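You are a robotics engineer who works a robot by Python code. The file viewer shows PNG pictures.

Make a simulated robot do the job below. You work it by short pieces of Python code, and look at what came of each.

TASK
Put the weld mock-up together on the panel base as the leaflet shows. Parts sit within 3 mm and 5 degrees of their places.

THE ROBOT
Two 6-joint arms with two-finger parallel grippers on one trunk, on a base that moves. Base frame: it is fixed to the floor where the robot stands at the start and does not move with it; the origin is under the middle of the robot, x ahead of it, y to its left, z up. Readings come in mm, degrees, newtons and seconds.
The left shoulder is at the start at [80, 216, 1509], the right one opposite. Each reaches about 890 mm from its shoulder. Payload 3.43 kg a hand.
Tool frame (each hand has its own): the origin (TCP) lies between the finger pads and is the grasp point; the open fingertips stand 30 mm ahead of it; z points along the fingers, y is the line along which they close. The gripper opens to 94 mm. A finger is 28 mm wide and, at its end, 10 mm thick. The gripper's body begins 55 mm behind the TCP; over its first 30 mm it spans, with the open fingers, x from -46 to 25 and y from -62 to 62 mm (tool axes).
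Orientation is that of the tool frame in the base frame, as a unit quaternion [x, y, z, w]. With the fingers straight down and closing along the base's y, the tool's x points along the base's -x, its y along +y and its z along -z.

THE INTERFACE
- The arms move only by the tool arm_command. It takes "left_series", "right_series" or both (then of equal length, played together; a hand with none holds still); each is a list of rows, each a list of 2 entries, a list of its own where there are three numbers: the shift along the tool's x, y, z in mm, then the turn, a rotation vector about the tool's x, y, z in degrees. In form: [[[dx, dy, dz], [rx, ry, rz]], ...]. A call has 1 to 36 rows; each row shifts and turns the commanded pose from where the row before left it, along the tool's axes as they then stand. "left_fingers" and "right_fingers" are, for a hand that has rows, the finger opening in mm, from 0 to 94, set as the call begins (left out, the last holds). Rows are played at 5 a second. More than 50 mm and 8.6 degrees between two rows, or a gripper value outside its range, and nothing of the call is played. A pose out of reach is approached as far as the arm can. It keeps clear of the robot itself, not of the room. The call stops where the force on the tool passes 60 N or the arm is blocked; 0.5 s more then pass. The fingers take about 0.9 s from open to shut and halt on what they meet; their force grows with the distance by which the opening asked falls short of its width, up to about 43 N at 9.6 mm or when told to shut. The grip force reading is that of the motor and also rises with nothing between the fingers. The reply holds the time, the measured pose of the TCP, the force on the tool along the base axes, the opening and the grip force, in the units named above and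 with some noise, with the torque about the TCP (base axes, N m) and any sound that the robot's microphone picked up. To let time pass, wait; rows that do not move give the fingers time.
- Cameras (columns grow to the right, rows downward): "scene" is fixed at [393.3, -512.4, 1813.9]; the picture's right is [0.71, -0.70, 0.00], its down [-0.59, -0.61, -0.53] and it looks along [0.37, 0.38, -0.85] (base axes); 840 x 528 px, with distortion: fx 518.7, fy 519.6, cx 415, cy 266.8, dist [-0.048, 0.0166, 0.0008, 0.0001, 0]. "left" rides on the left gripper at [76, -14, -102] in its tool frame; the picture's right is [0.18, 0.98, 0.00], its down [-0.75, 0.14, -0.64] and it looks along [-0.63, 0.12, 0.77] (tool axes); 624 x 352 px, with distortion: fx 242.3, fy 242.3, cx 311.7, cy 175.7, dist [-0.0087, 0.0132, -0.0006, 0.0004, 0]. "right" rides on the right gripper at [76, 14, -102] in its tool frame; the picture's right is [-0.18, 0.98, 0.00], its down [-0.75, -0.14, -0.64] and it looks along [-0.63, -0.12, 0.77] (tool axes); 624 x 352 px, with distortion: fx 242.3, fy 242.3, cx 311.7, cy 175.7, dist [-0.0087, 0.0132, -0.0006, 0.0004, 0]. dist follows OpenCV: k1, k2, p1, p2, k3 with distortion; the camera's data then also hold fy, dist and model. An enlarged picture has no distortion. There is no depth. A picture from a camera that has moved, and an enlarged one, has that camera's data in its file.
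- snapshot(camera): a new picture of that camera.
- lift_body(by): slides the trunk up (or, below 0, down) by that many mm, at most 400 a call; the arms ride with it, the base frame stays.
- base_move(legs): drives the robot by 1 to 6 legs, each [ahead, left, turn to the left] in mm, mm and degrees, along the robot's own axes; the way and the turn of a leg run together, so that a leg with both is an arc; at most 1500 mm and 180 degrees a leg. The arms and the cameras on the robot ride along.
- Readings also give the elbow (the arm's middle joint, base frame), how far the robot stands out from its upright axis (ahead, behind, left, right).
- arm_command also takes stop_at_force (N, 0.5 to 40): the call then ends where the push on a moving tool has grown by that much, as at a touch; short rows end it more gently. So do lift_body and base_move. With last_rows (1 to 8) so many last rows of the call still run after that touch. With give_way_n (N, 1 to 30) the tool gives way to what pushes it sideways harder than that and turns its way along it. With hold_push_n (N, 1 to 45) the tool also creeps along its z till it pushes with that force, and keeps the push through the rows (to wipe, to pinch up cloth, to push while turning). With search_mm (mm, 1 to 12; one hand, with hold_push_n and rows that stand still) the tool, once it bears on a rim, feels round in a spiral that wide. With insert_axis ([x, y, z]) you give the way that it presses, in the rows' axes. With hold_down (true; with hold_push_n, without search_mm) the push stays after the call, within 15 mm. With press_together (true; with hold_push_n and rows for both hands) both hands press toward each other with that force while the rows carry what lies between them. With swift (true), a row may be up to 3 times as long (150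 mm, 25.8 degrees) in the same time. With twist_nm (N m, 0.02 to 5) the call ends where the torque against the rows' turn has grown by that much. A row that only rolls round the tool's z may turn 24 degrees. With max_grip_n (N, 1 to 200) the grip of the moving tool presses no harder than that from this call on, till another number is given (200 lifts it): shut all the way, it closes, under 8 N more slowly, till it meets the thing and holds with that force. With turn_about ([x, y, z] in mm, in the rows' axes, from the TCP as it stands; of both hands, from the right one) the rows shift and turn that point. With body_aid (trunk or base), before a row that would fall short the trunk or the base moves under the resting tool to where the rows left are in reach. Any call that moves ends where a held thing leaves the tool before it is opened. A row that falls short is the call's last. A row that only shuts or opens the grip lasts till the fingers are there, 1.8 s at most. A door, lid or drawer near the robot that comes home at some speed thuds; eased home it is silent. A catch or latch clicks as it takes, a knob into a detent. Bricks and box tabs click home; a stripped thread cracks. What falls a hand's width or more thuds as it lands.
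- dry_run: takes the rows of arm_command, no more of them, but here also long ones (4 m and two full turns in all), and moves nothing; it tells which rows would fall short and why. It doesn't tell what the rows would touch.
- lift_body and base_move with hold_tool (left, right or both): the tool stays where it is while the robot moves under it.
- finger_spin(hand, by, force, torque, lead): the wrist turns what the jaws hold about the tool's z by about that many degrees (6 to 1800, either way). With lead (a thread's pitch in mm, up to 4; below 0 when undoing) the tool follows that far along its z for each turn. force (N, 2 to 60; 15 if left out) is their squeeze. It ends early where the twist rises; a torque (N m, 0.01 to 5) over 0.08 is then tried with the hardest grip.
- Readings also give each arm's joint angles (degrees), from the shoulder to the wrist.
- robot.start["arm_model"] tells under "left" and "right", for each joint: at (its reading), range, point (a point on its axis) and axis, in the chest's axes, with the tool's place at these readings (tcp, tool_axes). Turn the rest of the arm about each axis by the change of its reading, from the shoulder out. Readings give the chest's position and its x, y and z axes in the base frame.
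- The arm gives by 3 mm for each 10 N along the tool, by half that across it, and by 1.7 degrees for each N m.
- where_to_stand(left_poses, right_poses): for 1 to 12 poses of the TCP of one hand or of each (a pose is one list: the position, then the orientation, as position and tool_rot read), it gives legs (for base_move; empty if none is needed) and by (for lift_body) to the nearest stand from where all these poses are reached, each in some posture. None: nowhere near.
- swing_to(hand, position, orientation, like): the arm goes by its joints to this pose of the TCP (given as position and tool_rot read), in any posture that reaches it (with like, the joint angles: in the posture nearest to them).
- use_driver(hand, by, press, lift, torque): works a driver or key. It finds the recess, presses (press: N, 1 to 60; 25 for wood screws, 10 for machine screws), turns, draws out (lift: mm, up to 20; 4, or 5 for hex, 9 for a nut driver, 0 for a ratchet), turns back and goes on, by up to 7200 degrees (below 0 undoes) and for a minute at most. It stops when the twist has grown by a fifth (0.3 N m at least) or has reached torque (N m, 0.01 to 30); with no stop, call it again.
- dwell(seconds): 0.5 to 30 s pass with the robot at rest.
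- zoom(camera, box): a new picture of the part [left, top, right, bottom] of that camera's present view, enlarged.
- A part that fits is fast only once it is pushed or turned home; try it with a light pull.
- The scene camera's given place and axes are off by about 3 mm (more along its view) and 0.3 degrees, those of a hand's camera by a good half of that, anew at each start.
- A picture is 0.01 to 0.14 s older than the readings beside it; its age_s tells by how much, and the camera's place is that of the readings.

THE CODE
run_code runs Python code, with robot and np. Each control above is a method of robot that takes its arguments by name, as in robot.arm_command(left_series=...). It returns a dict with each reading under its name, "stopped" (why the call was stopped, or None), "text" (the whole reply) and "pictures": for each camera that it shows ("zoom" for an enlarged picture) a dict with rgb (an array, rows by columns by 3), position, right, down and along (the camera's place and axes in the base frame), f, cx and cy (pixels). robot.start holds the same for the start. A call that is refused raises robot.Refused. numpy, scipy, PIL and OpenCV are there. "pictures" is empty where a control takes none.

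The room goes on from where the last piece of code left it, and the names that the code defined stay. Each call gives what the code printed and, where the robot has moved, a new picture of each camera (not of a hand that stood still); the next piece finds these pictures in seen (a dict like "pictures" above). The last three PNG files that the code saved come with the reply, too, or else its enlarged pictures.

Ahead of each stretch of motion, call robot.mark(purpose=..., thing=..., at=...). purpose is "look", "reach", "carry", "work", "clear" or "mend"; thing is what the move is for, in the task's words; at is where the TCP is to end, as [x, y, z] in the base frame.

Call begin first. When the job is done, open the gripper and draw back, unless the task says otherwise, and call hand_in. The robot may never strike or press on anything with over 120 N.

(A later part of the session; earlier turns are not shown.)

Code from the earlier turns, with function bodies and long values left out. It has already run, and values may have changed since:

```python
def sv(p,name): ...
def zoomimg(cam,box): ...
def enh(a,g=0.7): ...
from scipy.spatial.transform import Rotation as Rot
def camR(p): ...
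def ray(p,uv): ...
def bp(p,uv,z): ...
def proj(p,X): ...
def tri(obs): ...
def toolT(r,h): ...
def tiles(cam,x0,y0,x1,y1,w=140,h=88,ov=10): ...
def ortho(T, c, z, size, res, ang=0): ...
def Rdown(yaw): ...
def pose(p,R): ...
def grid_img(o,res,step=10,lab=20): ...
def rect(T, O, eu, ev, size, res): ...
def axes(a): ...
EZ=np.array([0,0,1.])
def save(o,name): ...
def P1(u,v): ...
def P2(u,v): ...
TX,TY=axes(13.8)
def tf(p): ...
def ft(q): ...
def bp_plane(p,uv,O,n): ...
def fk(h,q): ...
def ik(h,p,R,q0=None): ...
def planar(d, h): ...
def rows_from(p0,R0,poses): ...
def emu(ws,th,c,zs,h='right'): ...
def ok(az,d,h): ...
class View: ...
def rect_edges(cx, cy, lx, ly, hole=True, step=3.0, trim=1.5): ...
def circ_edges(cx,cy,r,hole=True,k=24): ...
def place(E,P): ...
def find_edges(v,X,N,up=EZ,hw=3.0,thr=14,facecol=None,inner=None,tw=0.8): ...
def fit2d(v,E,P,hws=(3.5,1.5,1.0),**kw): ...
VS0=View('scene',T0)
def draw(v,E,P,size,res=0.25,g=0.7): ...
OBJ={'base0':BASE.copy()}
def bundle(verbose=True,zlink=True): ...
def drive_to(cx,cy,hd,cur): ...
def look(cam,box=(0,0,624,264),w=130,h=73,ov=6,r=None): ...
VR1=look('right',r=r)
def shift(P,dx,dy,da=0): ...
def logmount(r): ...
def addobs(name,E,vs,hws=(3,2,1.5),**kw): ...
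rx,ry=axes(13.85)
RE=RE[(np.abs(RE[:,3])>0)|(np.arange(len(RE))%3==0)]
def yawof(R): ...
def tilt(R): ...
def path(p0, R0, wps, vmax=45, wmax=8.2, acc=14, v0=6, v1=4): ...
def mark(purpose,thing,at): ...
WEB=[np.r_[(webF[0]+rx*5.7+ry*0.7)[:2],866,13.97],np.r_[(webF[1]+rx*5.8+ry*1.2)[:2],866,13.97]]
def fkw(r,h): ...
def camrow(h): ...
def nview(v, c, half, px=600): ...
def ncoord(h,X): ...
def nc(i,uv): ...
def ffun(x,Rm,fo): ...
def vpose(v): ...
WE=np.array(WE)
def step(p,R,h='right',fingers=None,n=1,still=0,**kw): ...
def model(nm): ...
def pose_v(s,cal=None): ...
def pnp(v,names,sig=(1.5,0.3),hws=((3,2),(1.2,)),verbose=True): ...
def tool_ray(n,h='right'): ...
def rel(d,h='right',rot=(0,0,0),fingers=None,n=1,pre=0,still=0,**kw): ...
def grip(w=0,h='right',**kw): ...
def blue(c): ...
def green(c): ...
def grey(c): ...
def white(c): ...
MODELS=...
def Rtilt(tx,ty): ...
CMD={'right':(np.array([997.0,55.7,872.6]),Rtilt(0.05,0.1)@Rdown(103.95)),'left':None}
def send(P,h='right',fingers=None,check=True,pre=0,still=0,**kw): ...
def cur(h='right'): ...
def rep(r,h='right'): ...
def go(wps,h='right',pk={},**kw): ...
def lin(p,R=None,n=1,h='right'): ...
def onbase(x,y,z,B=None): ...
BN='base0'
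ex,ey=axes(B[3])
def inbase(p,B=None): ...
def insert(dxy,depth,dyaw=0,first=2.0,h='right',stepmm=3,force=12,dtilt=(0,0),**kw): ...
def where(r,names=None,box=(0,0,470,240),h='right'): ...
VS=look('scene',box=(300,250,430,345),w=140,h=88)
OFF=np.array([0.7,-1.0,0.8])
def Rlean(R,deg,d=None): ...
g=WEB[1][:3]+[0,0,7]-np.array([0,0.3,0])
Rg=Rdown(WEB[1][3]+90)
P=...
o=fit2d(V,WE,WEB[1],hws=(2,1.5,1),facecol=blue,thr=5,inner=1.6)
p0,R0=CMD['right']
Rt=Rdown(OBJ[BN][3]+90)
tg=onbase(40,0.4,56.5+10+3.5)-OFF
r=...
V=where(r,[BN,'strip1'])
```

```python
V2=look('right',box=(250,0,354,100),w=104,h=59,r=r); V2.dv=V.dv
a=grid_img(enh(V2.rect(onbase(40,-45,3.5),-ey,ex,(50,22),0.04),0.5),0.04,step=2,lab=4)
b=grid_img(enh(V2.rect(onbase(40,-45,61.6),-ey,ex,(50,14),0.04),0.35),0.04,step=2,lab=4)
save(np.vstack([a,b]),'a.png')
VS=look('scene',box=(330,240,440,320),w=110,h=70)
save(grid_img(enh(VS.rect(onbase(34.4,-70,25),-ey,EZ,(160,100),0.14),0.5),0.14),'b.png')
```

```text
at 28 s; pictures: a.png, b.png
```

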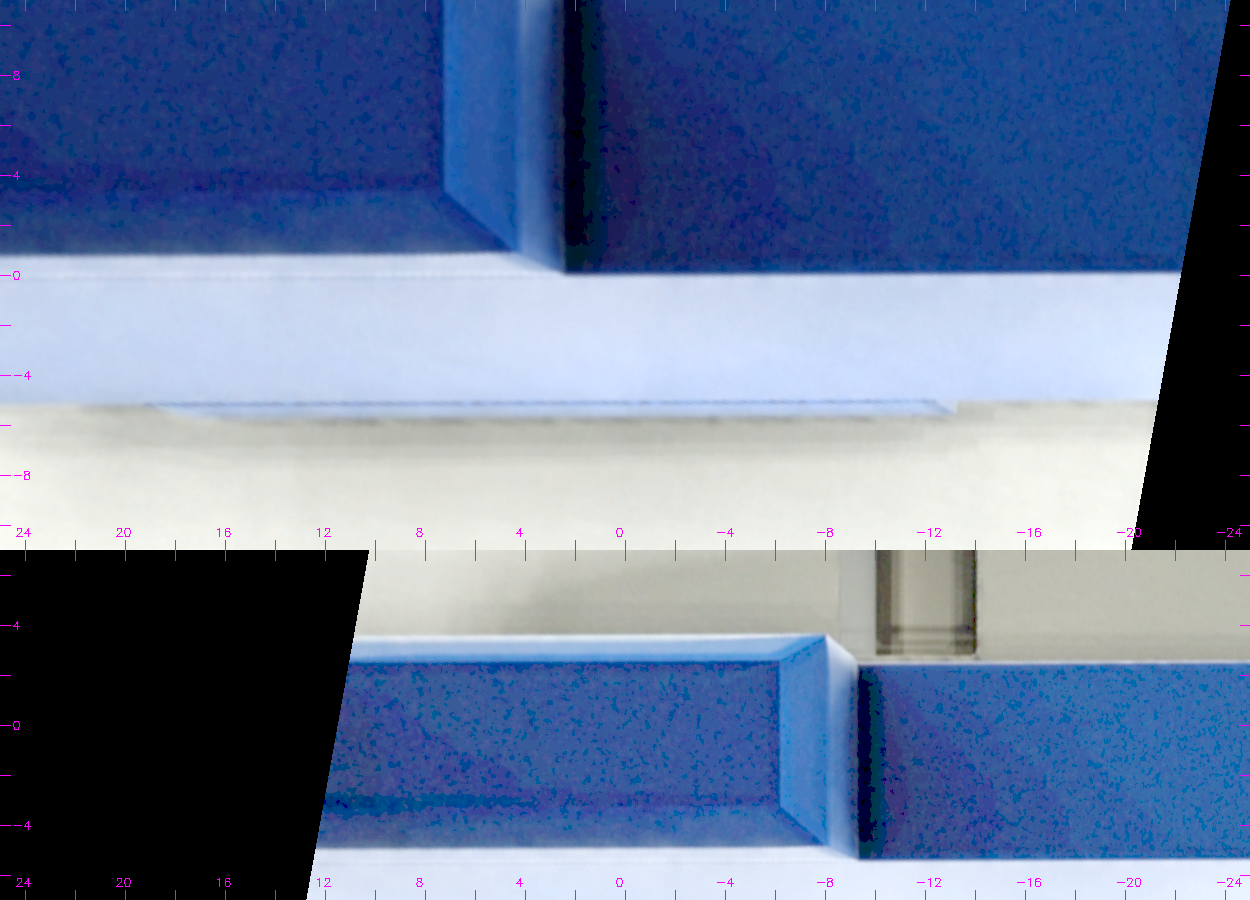

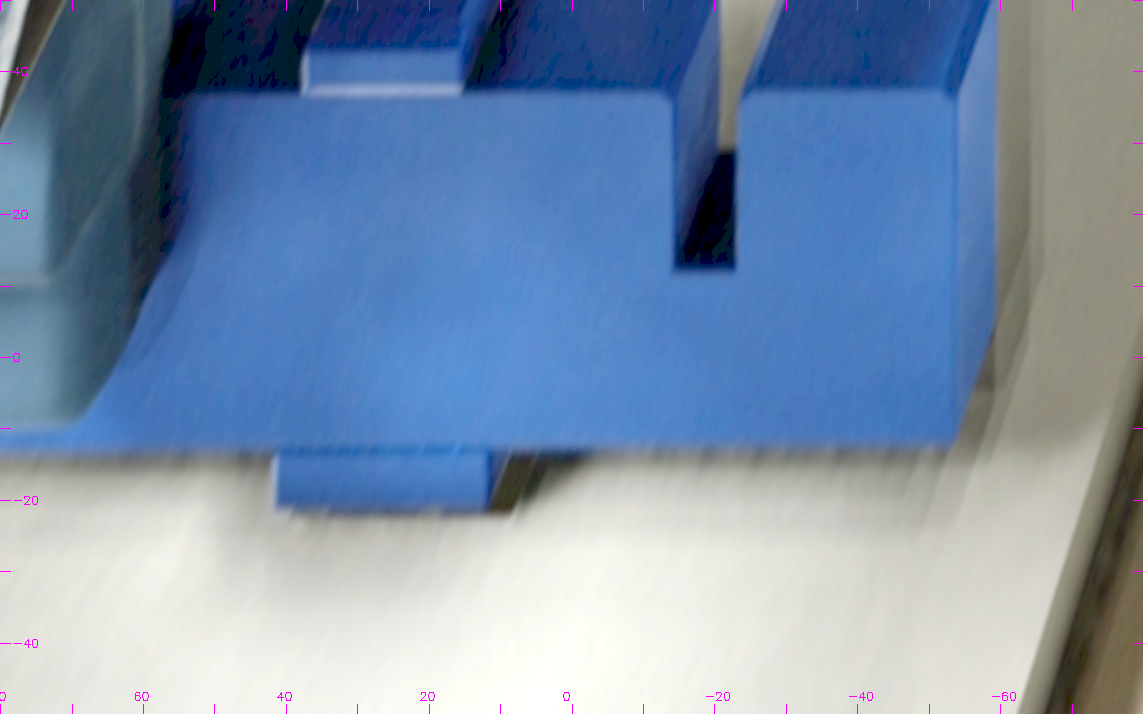

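```python
r=insert((1.65,-1.8),12.0+1.3,dyaw=-0.13,first=0.3,stepmm=2.6)
V=where(r,[BN])
VS=look('scene',box=(330,240,440,320),w=110,h=70)
save(grid_img(enh(VS.rect(onbase(36,-70,25),-ey,EZ,(160,100),0.14),0.5),0.14),'b.png')
```

```text
8 rows t=29.8 stop=None p=[739.66   5.7  871.78] yaw=99.60 tilt=[-0.18  0.  ] F=[-2.7  2.5  2.5] Tq=[-0.2   0.05 -0.1 ] open=7.6 grip=42.9 vs cmd [ 0.03 -1.44  1.  ] [0.   0.18 0.07]
pnp [('base0', 55, 0.065)] dv [-0.03  0.99  1.23  0.   -0.1   0.03] sd [0.63 0.4  0.21 0.12 0.18 0.14]
   TCP [739.16   6.77 871.66] yaw 99.64 [-0.26  0.03]
   in base [40.6  -0.59 56.78] yaw 89.97
at 30 s; pictures: scene, right, b.png
```

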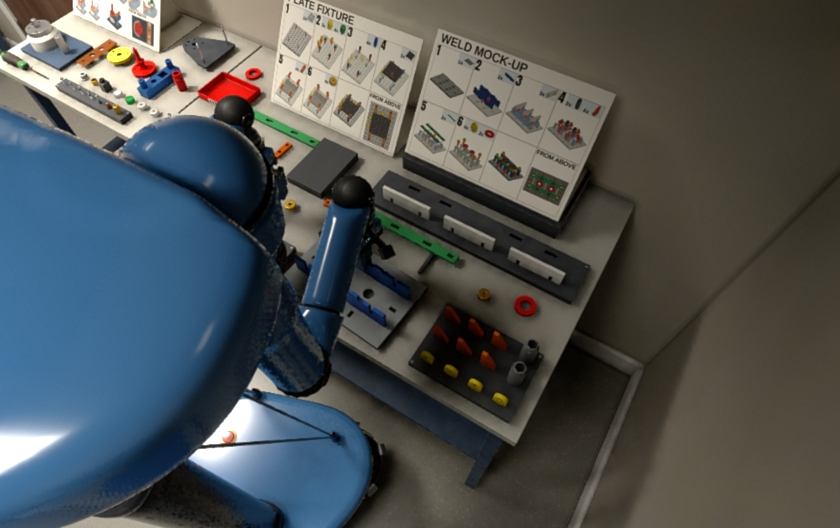

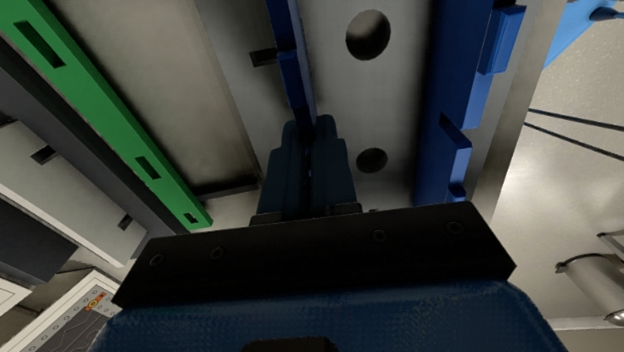

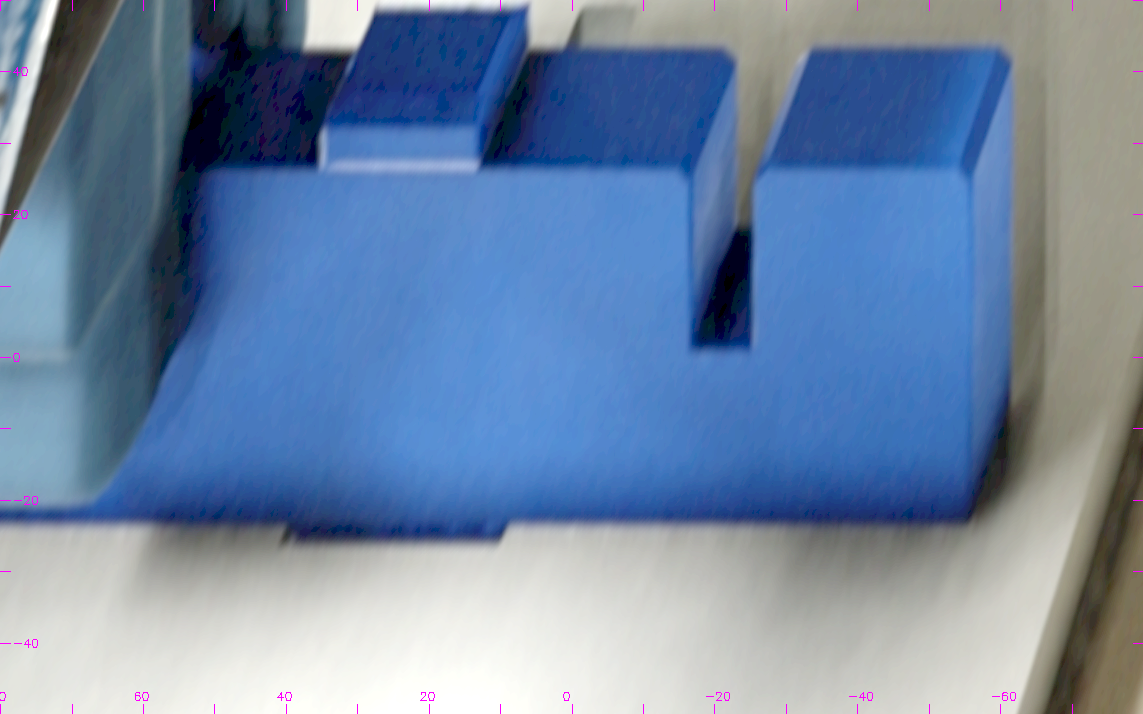

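```python
p0,R0=CMD['right']
mark('clear','blue web',p0+[0,0,65])
r=send([],fingers=28,still=1,check=False)
r=robot.lift_body(by=65); CMD['right']=(p0+[0,0,65],R0); rep(r)
V=where(r,[BN,'strip1'],box=(0,0,520,240))
for i,x in enumerate((-40,40)):
    o=fit2d(V,WE,np.r_[onbase(x,0,50),OBJ[BN][3]],hws=(2,1.5,1),facecol=blue,thr=5,inner=1.6)
    if o: print(inbase(o['P'][:3]),o['P'][3]-OBJ[BN][3],o['n'],o['bias'],o['mad'])
print('true-cmd',vpose(V)[0]-CMD['right'][0])
p0,R0=CMD['right']; g=OBJ['rib0'][:3]+[0,0,7.5]; Rg=Rdown(OBJ['rib0'][3]+90)
mark('reach','white rib',g)
r=go([(g+[0,0,60],Rg,45),(g,Rg,0)],still=1)
V=where(r,['rib0','strip1'],box=(200,0,624,240))
print('true-cmd',vpose(V)[0]-CMD['right'][0], 'rib-TCP',tf(OBJ['rib0'][:3]-vpose(V)[0]))
save(draw(V,RE,OBJ['rib0'],(200,40),0.14,0.5),'a.png')
```

```text
1 rows t=31.4 stop=None p=[739.79   5.82 871.68] yaw=99.81 tilt=[-0.13  0.08] F=[-1.2 -0.6 -0.3] Tq=[-0.02  0.02  0.  ] open=28.4 grip=0.0 vs cmd [ 0.15 -1.33  0.9 ] [0.08 0.13 0.27]
t=32.8 stop=None p=[739.54   5.94 935.63] yaw=99.82 tilt=[-0.18  0.12] F=[ 0.2 -0.1 -0.2] Tq=[-0.02  0.03  0.03] open=28.4 grip=0.0 vs cmd [-0.1  -1.21 -0.14] [0.12 0.18 0.28]
pnp [('base0', 69, 0.086), ('strip1', 109, 0.016)] dv [ 0.23  1.14  1.05 -0.1   0.    0.08] sd [0.23 0.14 0.11 0.03 0.05 0.03]
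   TCP [739.07   6.36 935.85] yaw 99.73 [-0.21  0.07]
   in base [ 40.44  -0.98 120.98] yaw 90.07
[-40.35   0.4   50.  ] -0.01501454248360723 74 0.26972745652248714 0.04934201096642479
[40.25  0.06 50.  ] 0.061516405817956255 82 0.08347581261682871 0.0671365849115161
true-cmd [-0.57 -0.79  0.08]
10 rows t=35.0 stop=None p=[930.09  69.92 863.8 ] yaw=104.30 tilt=[-0.14 -0.3 ] F=[0.2 0.6 0.5] Tq=[-0.02  0.02  0.01] open=28.4 grip=0.0 vs cmd [-1.25  0.57  0.6 ] [-0.3   0.14  0.39]
pnp [('rib0', 31, 0.076), ('strip1', 72, 0.021)] dv [-0.34  0.56 -0.    0.01  0.07 -0.05] sd [0.41 0.37 0.35 0.08 0.14 0.14]
   TCP [929.75  70.43 863.88] yaw 104.23 [-0.14 -0.24]
   in base [239.17  30.15  49.01] yaw 94.56
true-cmd [-1.59  1.08  0.68] rib-TCP [ 1.28 -1.43 -8.18]
at 35 s; pictures: scene, right, left, a.png
```

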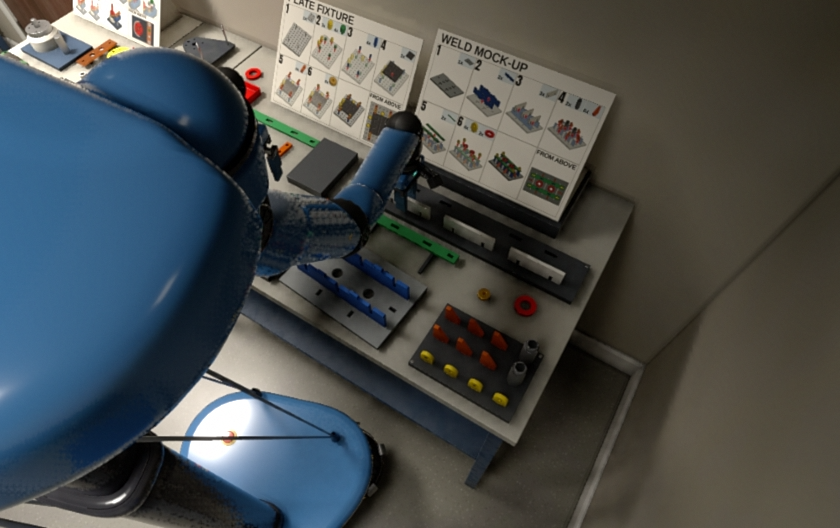

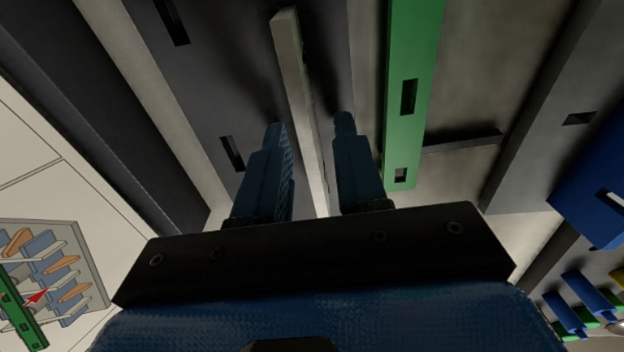

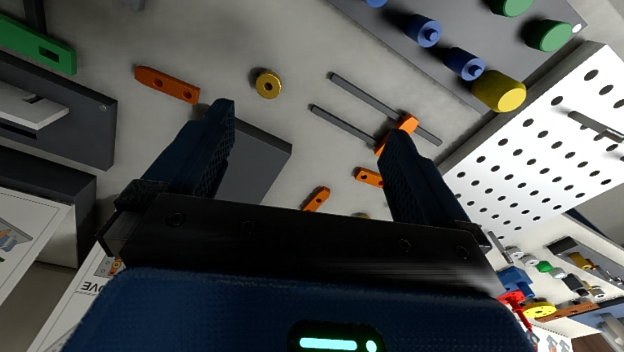

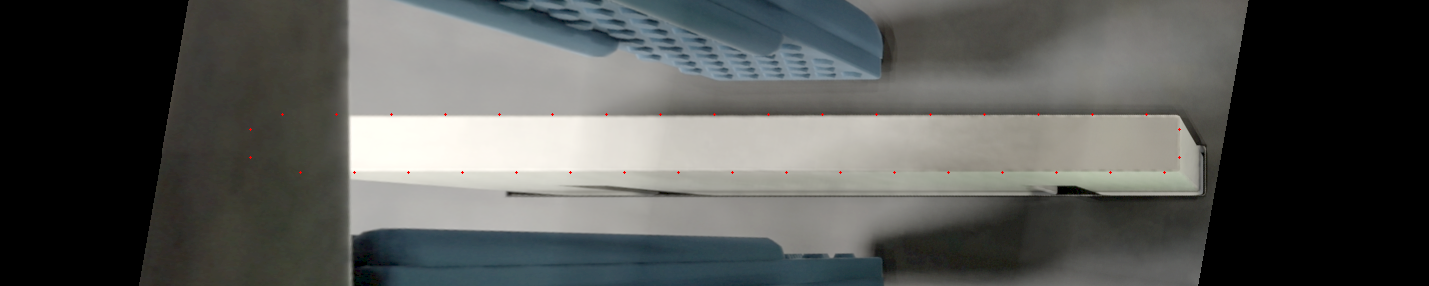

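```python
def close_on(d,dyaw=0,h='right',w=0,**kw):
    p0,R0=CMD[h]
    r=send(lin(p0+np.array(d),Rot.from_euler('z',dyaw,degrees=True).as_matrix()@R0,h=h),h,fingers=w,still=5,check=False,**kw)
    return r
r=close_on(TX*1.1+TY*-1.2+EZ*-1.0)
assert r['right_opening']<8.5
def carry_rib(y):
    p0,R0=CMD['right']; Rt=Rdown(OBJ[BN][3]); tg=onbase(0,y,57+50+4.5)
    mark('carry','white rib',onbase(0,y,57))
    return go([(p0+[0,0,15],R0,0),(p0+[0,0,74],R0,30),(tg+[0,0,14]+TX*25,Rt,20),(tg,Rt,0)],still=2)
r=carry_rib(90)
def rib_view(r,y,gh):
    V=look('right',box=(60,0,624,240),r=r)
    for i,x in enumerate((-40,40)): OBJ['web%d'%i]=np.r_[onbase(x,0.1,50),OBJ[BN][3]]
    pnp(V,[BN]); p,R=vpose(V); print('   TCP in base',inbase(p),'yaw',round(yawof(R)-OBJ[BN][3],2),'true-cmd',p-CMD['right'][0])
    for i in range(2):
        o=fit2d(V,WE,OBJ['web%d'%i],hws=(1.5,1),facecol=blue,thr=5,inner=1.6)
        if o: print('web',inbase(o['P'][:3]),round(o['P'][3]-OBJ[BN][3],2),o['n'],o['mad'])
    P=np.r_[p+R[:,2]*gh,yawof(R)-90]
    o=fit2d(V,RE,P,hws=(2.5,1.5),facecol=white,thr=6,inner=1.8)
    if o: print('rib top',inbase(o['P'][:3]),round(o['P'][3]+90-OBJ[BN][3],2),o['n'],int((np.abs(o['E'][:,3])>0).sum()),round(o['bias'],2),round(o['mad'],2))
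    zb=inbase(p)[2]-gh-50
    a=grid_img(enh(V.rect(onbase(-45,y,50),-ey,ex,(40,60),0.07),0.5),0.07,step=2,lab=4)
    b=grid_img(enh(V.rect(onbase(-45,y,zb+50),-ey,ex,(40,60),0.07),0.5),0.07,step=2,lab=4)
    save(np.hstack([a,b]),'a.png')
    VS=look('scene',box=(280,205,440,345),w=140,h=88)
    save(grid_img(enh(VS.rect(onbase(0,y-4,60),ex,EZ,(170,120),0.16),0.5),0.16),'b.png')
    return V
V=rib_view(r,90,7.2)
```

```text
6 rows t=36.3 stop=None p=[931.79  69.86 863.27] yaw=104.24 tilt=[-0.16 -0.25] F=[ 0.1 -0.1  0.6] Tq=[ 0.01 -0.03 -0.02] open=7.0 grip=43.3 vs cmd [-0.91  1.41  1.06] [-0.25  0.16  0.33]
19 rows t=40.3 stop=None p=[682.46  88.41 928.57] yaw=10.03 tilt=[0.04 0.02] F=[ 0.8 -0.7 -1. ] Tq=[-0.05 -0.06  0.01] open=7.0 grip=43.0 vs cmd [-1.46 -0.84  2.2 ] [ 0.02 -0.04  0.36]
pnp [('base0', 105, 0.043)] dv [ 0.2   1.11  1.43 -0.07 -0.01 -0.04] sd [0.24 0.33 0.24 0.09 0.06 0.03]
   TCP [683.27  88.04 928.17] yaw 9.93 [0.02 0.08]
   TCP in base [ -0.85  88.91 113.3 ] yaw 0.27 true-cmd [-0.65 -1.21  1.8 ]
web [-40.27   0.38  50.  ] 0.01 83 0.03356228724189708
web [40.18 -0.29 50.  ] 0.09 81 0.021332682051465657
at 40 s; pictures: scene, right, a.png, b.png
```

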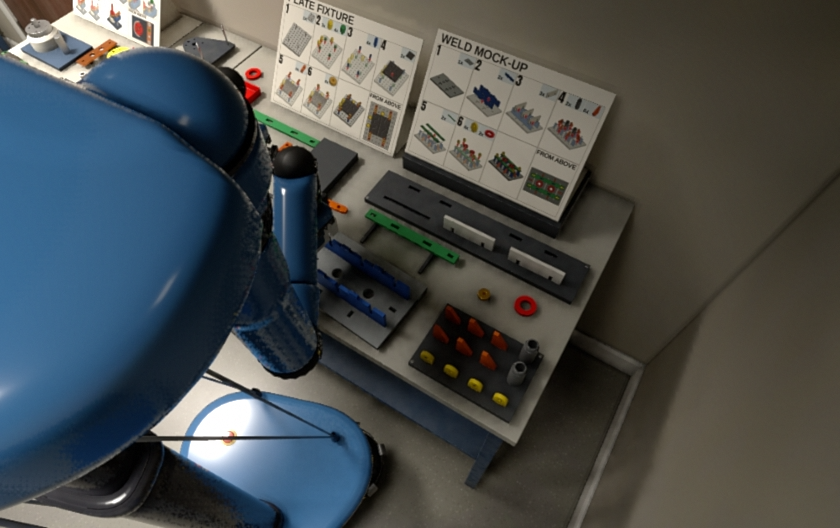

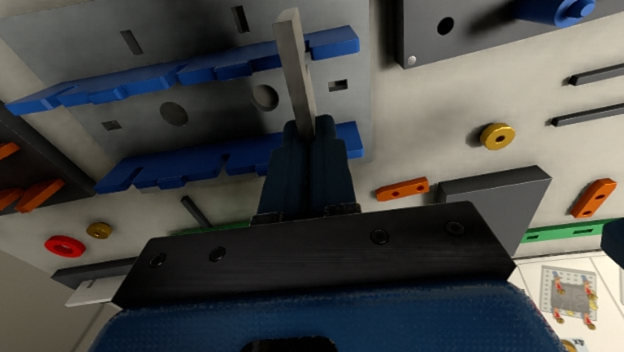

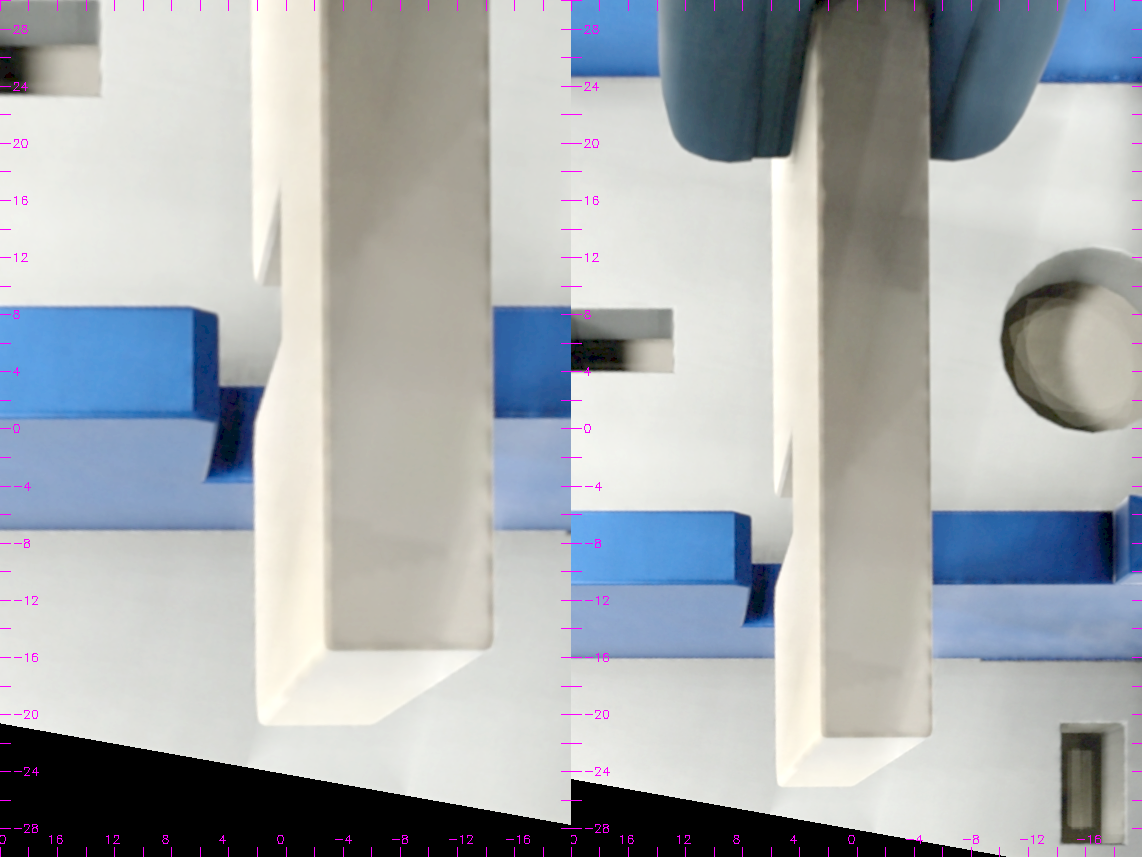

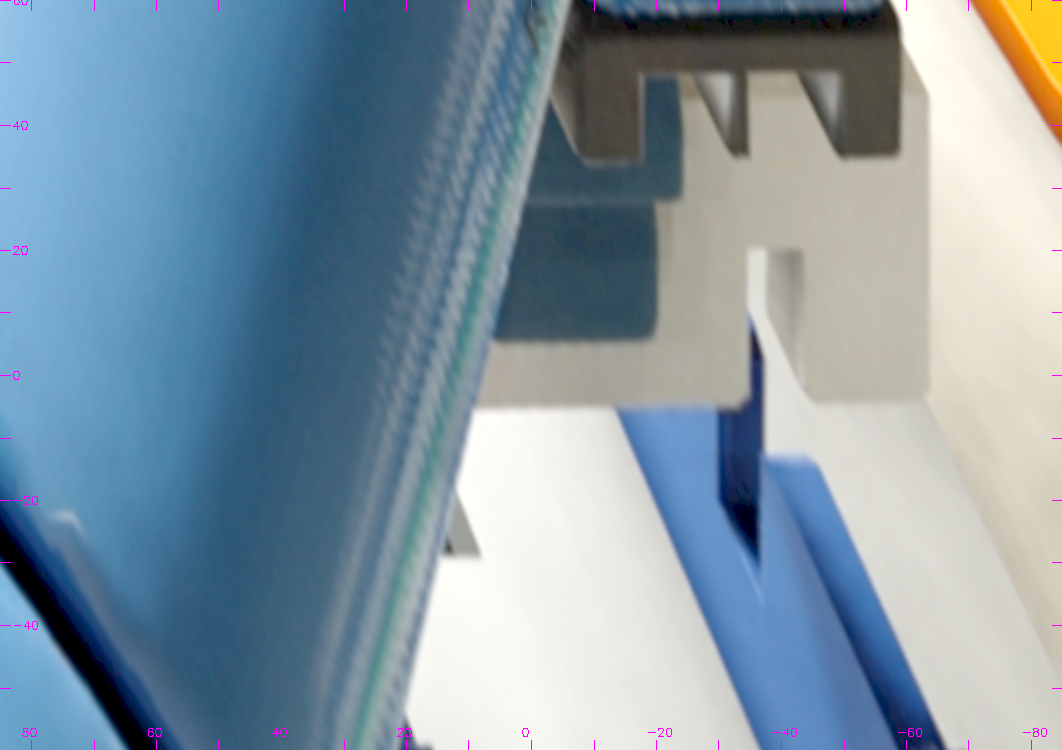

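```python
def white(c): return c.mean()>30 and (c.max()-c.min())<0.3*c.mean()
MODELS['rib']=(RE,dict(facecol=white,thr=6,inner=1.8))
r=insert((1.05,0.95),56.1+1.0,dyaw=-0.27,first=2,stepmm=5)
V=where(r,[BN])
```

```text
15 rows t=43.5 stop=None p=[684.08  88.53 872.43] yaw=9.58 tilt=[-0.09  0.08] F=[ 0.8 -0.9  6.7] Tq=[-0.1   0.18 -0.06] open=7.0 grip=43.5 vs cmd [-0.72 -1.84  3.15] [0.08 0.09 0.18]
pnp [('base0', 79, 0.095)] dv [ 0.48  0.91  0.74 -0.05  0.03 -0.04] sd [0.2  0.31 0.27 0.1  0.07 0.03]
   TCP [684.86  89.65 872.51] yaw 9.46 [-0.1   0.06]
   in base [ 0.99 90.23 57.63] yaw -0.2
at 44 s; pictures: scene, right, 672_zoom.png, 673_zoom.png, 674_zoom.png
```

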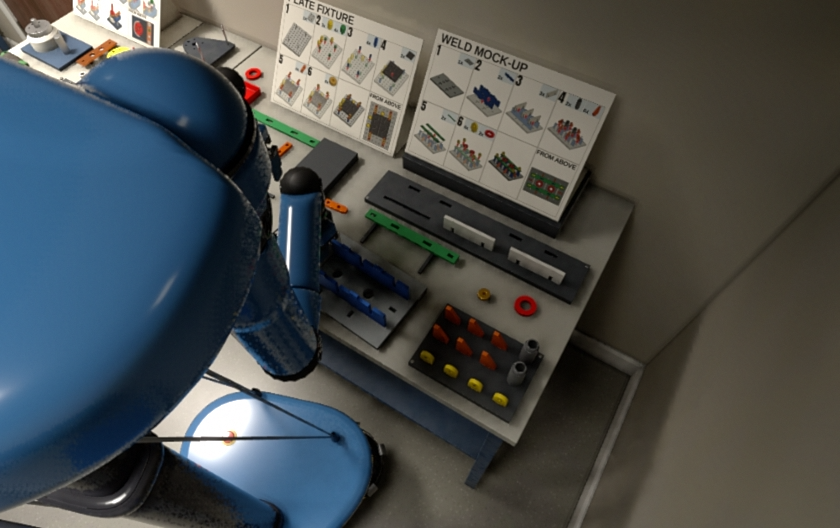

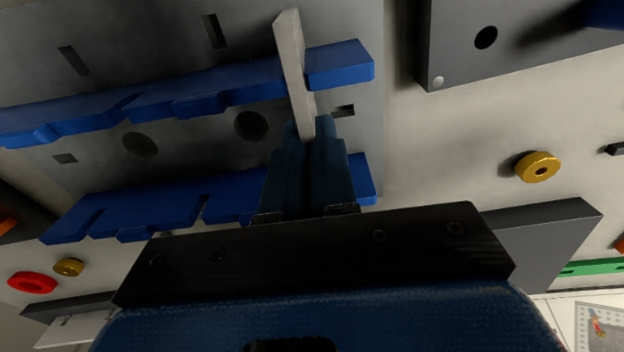

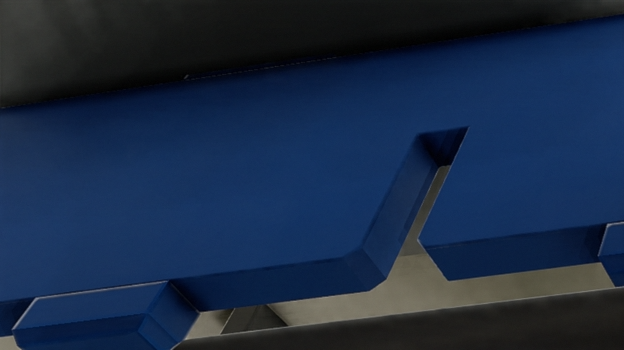

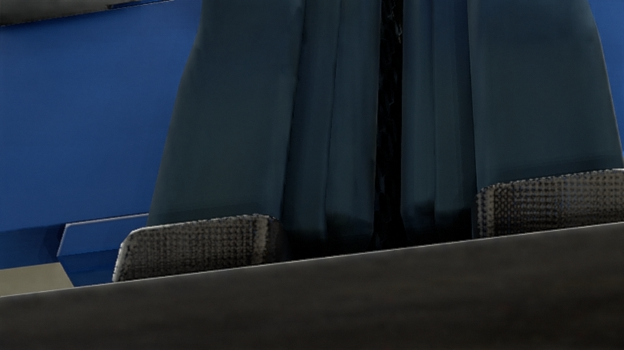

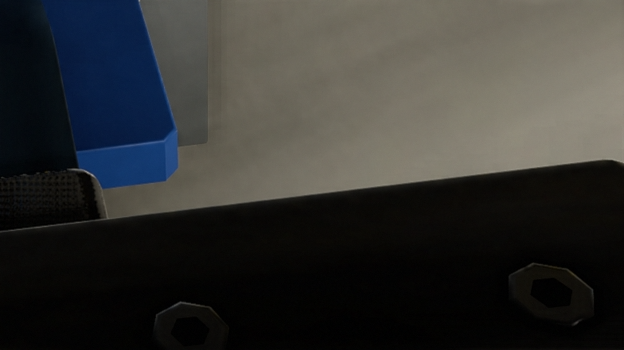

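```python
def release(thing,w=28,h='right',up=40):
    mark('clear',thing,CMD[h][0]); return send([],h,fingers=w,still=1,check=False)
def reach_rib(nm,off=(-0.6,0.0,0.3)):
    p0,R0=CMD['right']; g=OBJ[nm][:3]+[0,0,7.3]-np.array(off); g[2]=863.0; Rg=Rdown(OBJ[nm][3]+90-0.2)
    mark('reach','white rib',g)
    r=go([(p0+[0,0,22],R0,0),(p0+[0,0,60],R0,22),(g+[0,0,58],Rg,25),(g,Rg,0)],still=1)
    V=look('right',box=(200,0,624,240),r=r); pnp(V,[nm,'strip1',BN]+[n for n in ('rib2',) if n!=nm]); p,R=vpose(V)
    E,kw=model(nm); o=fit2d(V,E,OBJ[nm],hws=(2.5,1.5),**kw)
    d=o['P'][:3]-p
    print('true-cmd',p-CMD['right'][0],'rib-TCP',tf(d),'yaw',round(o['P'][3]+90-yawof(R),2),o['n'])
    save(draw(V,RE,o['P'],(200,40),0.14,0.5),'a.png'); return V,d
r=release('white rib')
V,d=reach_rib('rib1')
```

```text
1 rows t=45.1 stop=None p=[684.26  88.61 872.01] yaw=9.57 tilt=[-0.15  0.01] F=[ 0.   0.7 -0.3] Tq=[ 0.01 -0.01 -0.01] open=27.8 grip=0.1 vs cmd [-0.54 -1.75  2.74] [0.01 0.15 0.17]
19 rows t=49.2 stop=None p=[972.5  -95.67 863.85] yaw=104.02 tilt=[-0.26  0.2 ] F=[0.6 0.3 0. ] Tq=[ 0.03  0.   -0.01] open=27.8 grip=0.0 vs cmd [-0.3   0.18  0.85] [0.2  0.26 0.26]
pnp [('rib1', 33, 0.067), ('strip1', 65, 0.031), ('base0', 12, 0.046)] dv [-0.2   0.54  0.69  0.04 -0.01 -0.09] sd [0.12 0.19 0.19 0.06 0.05 0.03]
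   TCP [972.41 -94.71 863.58] yaw 103.91 [-0.31  0.22]
true-cmd [-0.38  1.15  0.58] rib-TCP [-0.45 -1.17 -7.7 ] yaw 0.04 33
at 49 s; pictures: scene, right, a.png
```

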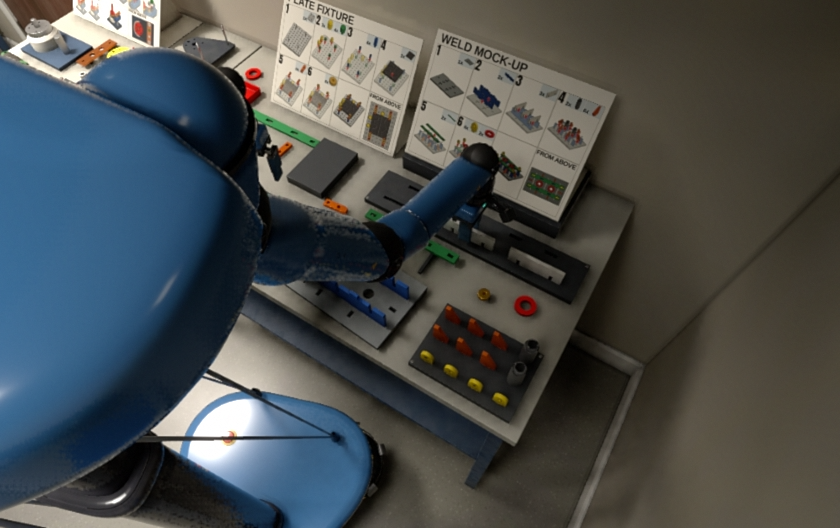

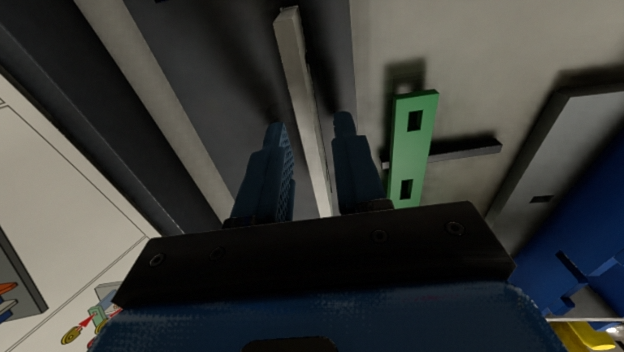

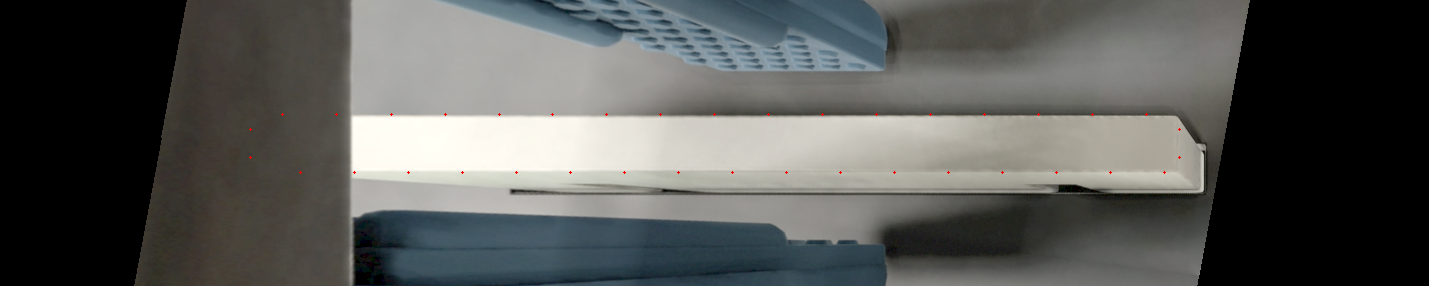

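```python
r=close_on(TX*-0.3+TY*-0.6+EZ*-0.4)
assert r['right_opening']<8.5
def carry_rib(y,off=(-0.3,-1.1,1.6)):
    p0,R0=CMD['right']; Rt=Rdown(OBJ[BN][3]-0.15); tg=onbase(0,y,57+50+4.5)-np.array(off)
    mark('carry','white rib',onbase(0,y,57))
    return go([(p0+[0,0,15],R0,0),(p0+[0,0,74],R0,30),(tg+[0,0,14]+TX*25,Rt,20),(tg,Rt,0)],still=2)
r=carry_rib(0)
V=rib_view(r,0,7.3)
```

```text
6 rows t=51.0 stop=None p=[971.95 -96.58 863.75] yaw=104.02 tilt=[-0.25  0.2 ] F=[ 0.1  0.7 -0.1] Tq=[-0.01  0.01  0.01] open=6.8 grip=42.7 vs cmd [-0.69 -0.07  1.15] [0.2  0.25 0.26]
19 rows t=55.0 stop=None p=[699.91  -0.09 926.66] yaw=9.82 tilt=[-0.22  0.23] F=[ 0.  -0.1 -0.8] Tq=[-0.02 -0.02 -0.03] open=6.8 grip=43.0 vs cmd [ 0.56 -1.72  1.88] [0.23 0.22 0.3 ]
pnp [('base0', 50, 0.035)] dv [-0.48 -0.23  0.63  0.    0.1  -0.05] sd [0.39 0.63 0.28 0.17 0.08 0.05]
   TCP [700.64  -0.08 926.28] yaw 9.67 [-0.31  0.19]
   TCP in base [  1.47  -0.86 111.4 ] yaw 0.0 true-cmd [ 1.29 -1.71  1.5 ]
web [-40.03   0.46  50.  ] -0.12 106 0.08554574949036244
web [40.13  0.43 50.  ] 0.07 88 0.037613135006941675
rib top [  0.53  -0.85 104.1 ] 0.21 16 2 0.34 0.01
at 55 s; pictures: scene, right, a.png, b.png
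```

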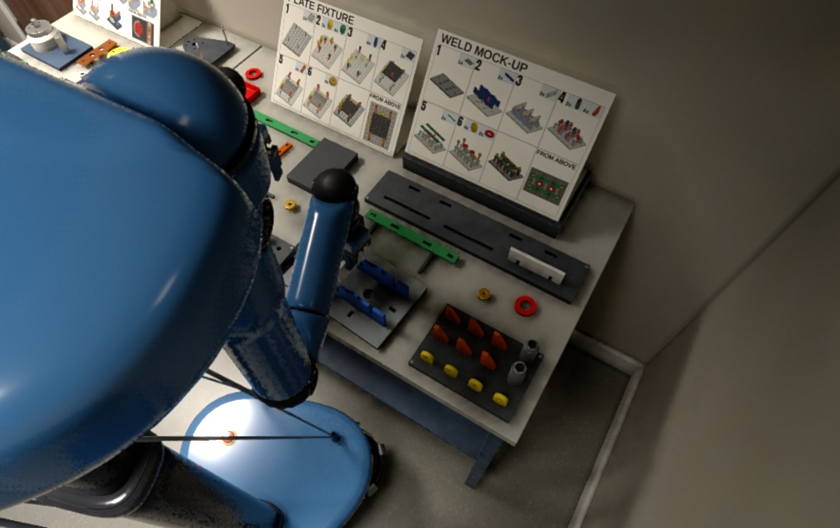

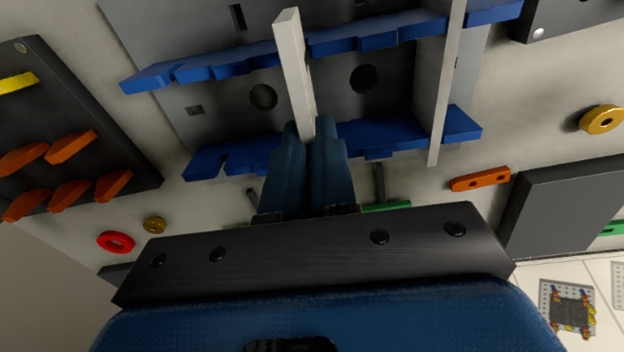

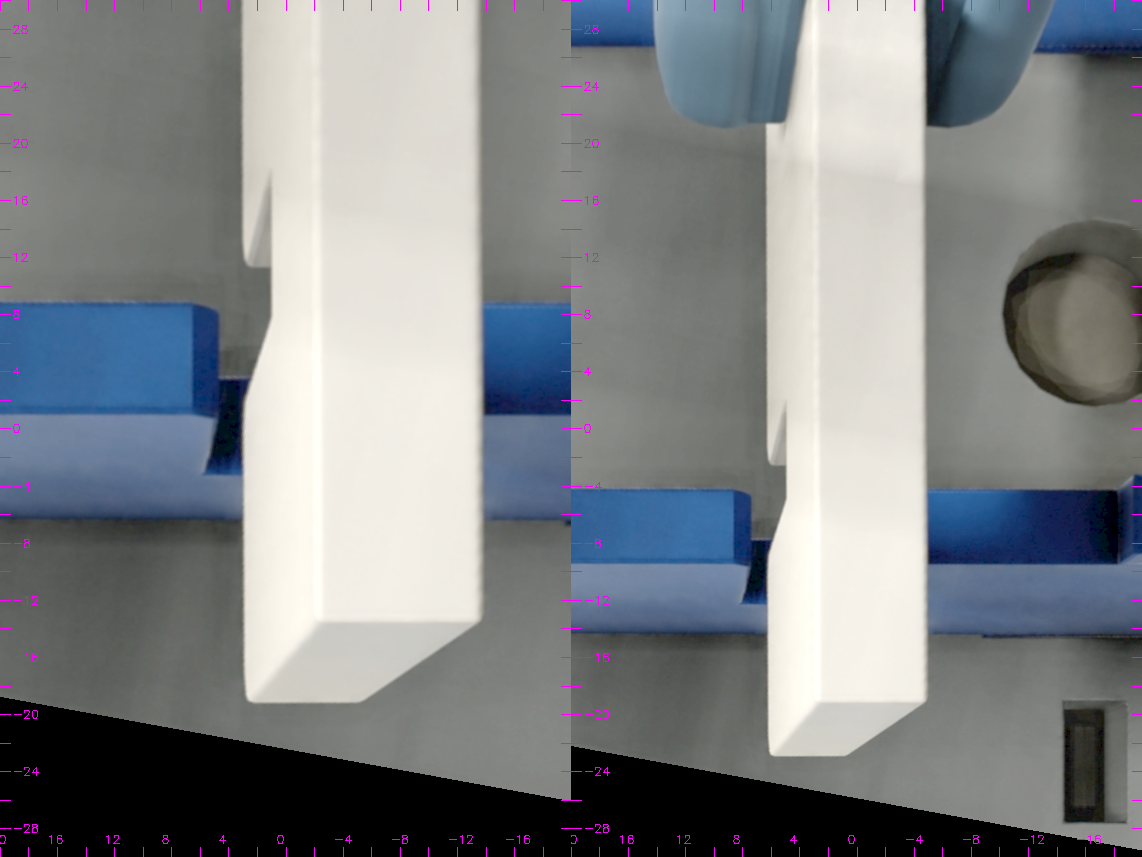

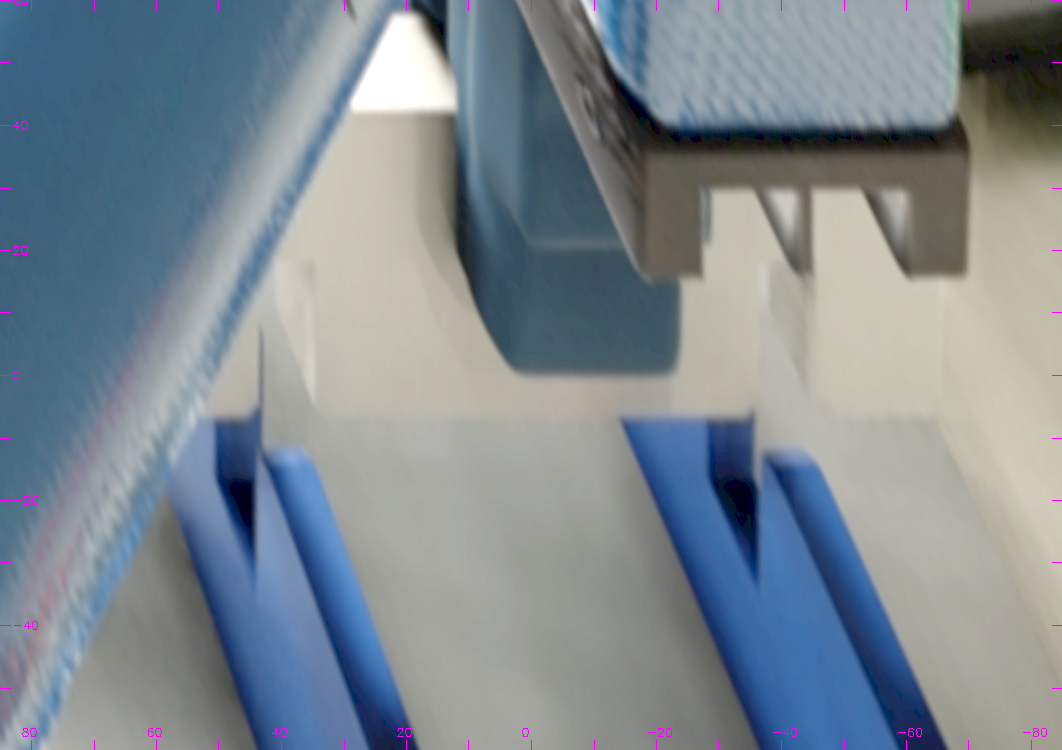

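```python
r=insert((-0.5,1.0),54.1+0.8,dyaw=-0.1,first=1.2,stepmm=5)
V=where(r,[BN]); z=inbase(vpose(V)[0])[2]
assert z<58.6 and not r['stopped']
r=release('white rib')
V,d=reach_rib('rib2',off=(0,0,-0.3))
```

```text
14 rows t=58.0 stop=None p=[698.8    1.4  872.59] yaw=9.55 tilt=[0.21 0.02] F=[ 0.7 -3.6  3.1] Tq=[-0.05 -0.19 -0.02] open=6.8 grip=43.6 vs cmd [ 0.12 -1.13  2.72] [ 0.02 -0.21  0.13]
pnp [('base0', 56, 0.035)] dv [-0.42 -0.35  0.34  0.05 -0.14  0.01] sd [0.3  0.41 0.2  0.13 0.09 0.04]
   TCP [699.03   1.1  872.37] yaw 9.56 [0.24 0.12]
   in base [ 0.08  0.56 57.49] yaw -0.11
1 rows t=59.6 stop=None p=[699.05   1.47 872.24] yaw=9.55 tilt=[0.21 0.  ] F=[ 0.   0.3 -0.2] Tq=[0.01 0.02 0.02] open=28.0 grip=0.1 vs cmd [ 0.37 -1.06  2.37] [ 0.   -0.21  0.13]
19 rows t=63.6 stop=None p=[1013.04 -261.06  863.91] yaw=103.87 tilt=[-0.16 -0.13] F=[-0.5 -0.6  0.5] Tq=[ 0.03  0.02 -0.02] open=28.0 grip=0.1 vs cmd [ 0.23 -0.    0.91] [-0.13  0.16  0.14]
pnp [('rib2', 33, 0.028)] dv [-0.04  1.62 -0.74  0.14  0.07 -0.05] sd [0.56 0.85 1.18 0.27 0.22 0.19]
   TCP [1012.73 -260.39  864.82] yaw 103.69 [-0.16  0.05]
true-cmd [-0.08  0.66  1.82] rib-TCP [-0.07 -0.72 -8.15] yaw 0.3 33
at 64 s; pictures: scene, right, a.png
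```

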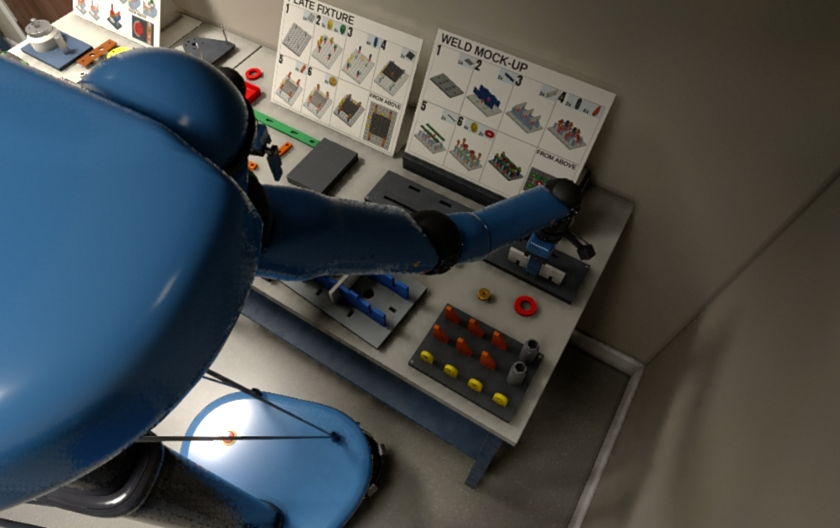

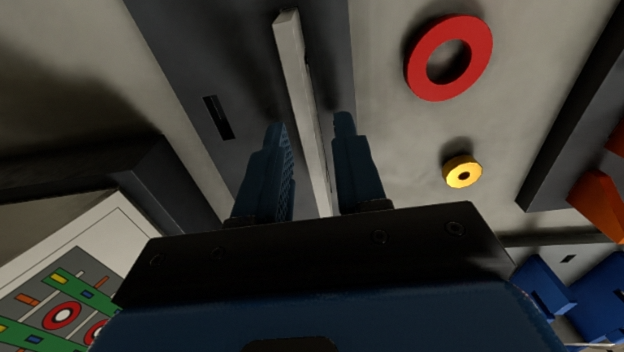

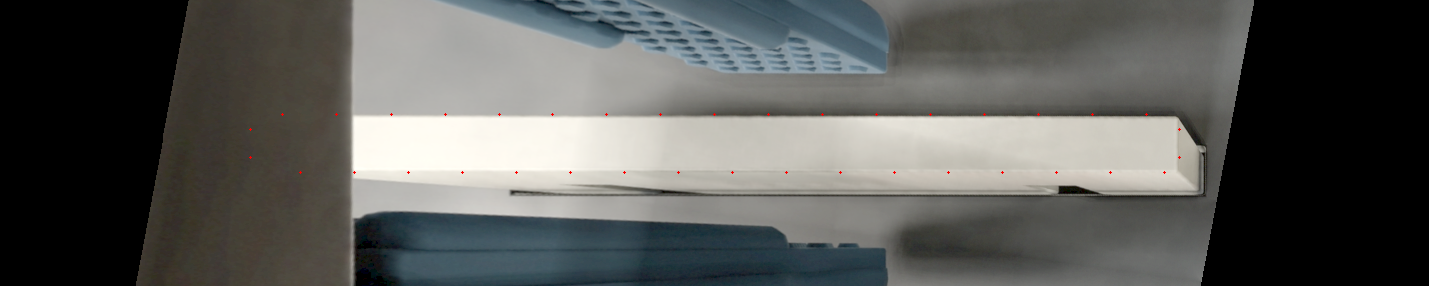

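```python
r=send([],fingers=0,still=1,check=False)
assert r['right_opening']<8.5
r=carry_rib(-90,off=(0.4,-1.3,1.5))
V=rib_view(r,-90,8.1)
```

```text
1 rows t=64.4 stop=None p=[1013.26 -260.97  863.51] yaw=103.87 tilt=[-0.15 -0.14] F=[ 0.2 -0.1  0.5] Tq=[ 0.02 -0.03  0.02] open=6.9 grip=43.9 vs cmd [0.45 0.09 0.51] [-0.14  0.15  0.14]
19 rows t=68.3 stop=None p=[714.86 -88.59 927.41] yaw=9.90 tilt=[-0.09 -0.13] F=[-0.9 -0.4 -1.2] Tq=[ 0.02 -0.01  0.01] open=6.9 grip=43.1 vs cmd [ 1.1  -1.7   2.54] [-0.13  0.09  0.38]
pnp [('base0', 36, 0.03)] dv [ 0.25  0.01  0.67  0.09 -0.06 -0.07] sd [0.57 0.74 0.41 0.2  0.14 0.07]
   TCP [715.03 -88.51 927.13] yaw 9.80 [ 0.01 -0.04]
   TCP in base [  0.8  -90.45 112.26] yaw 0.13 true-cmd [ 1.27 -1.61  2.26]
web [-40.37   0.45  50.  ] 0.02 63 0.05135461916083163
web [39.81  0.47 50.  ] -0.08 86 0.0375287530801278
rib top [ -0.09 -90.45 104.16] 0.27 16 2 0.37 0.02
at 68 s; pictures: scene, right, a.png, b.png
```

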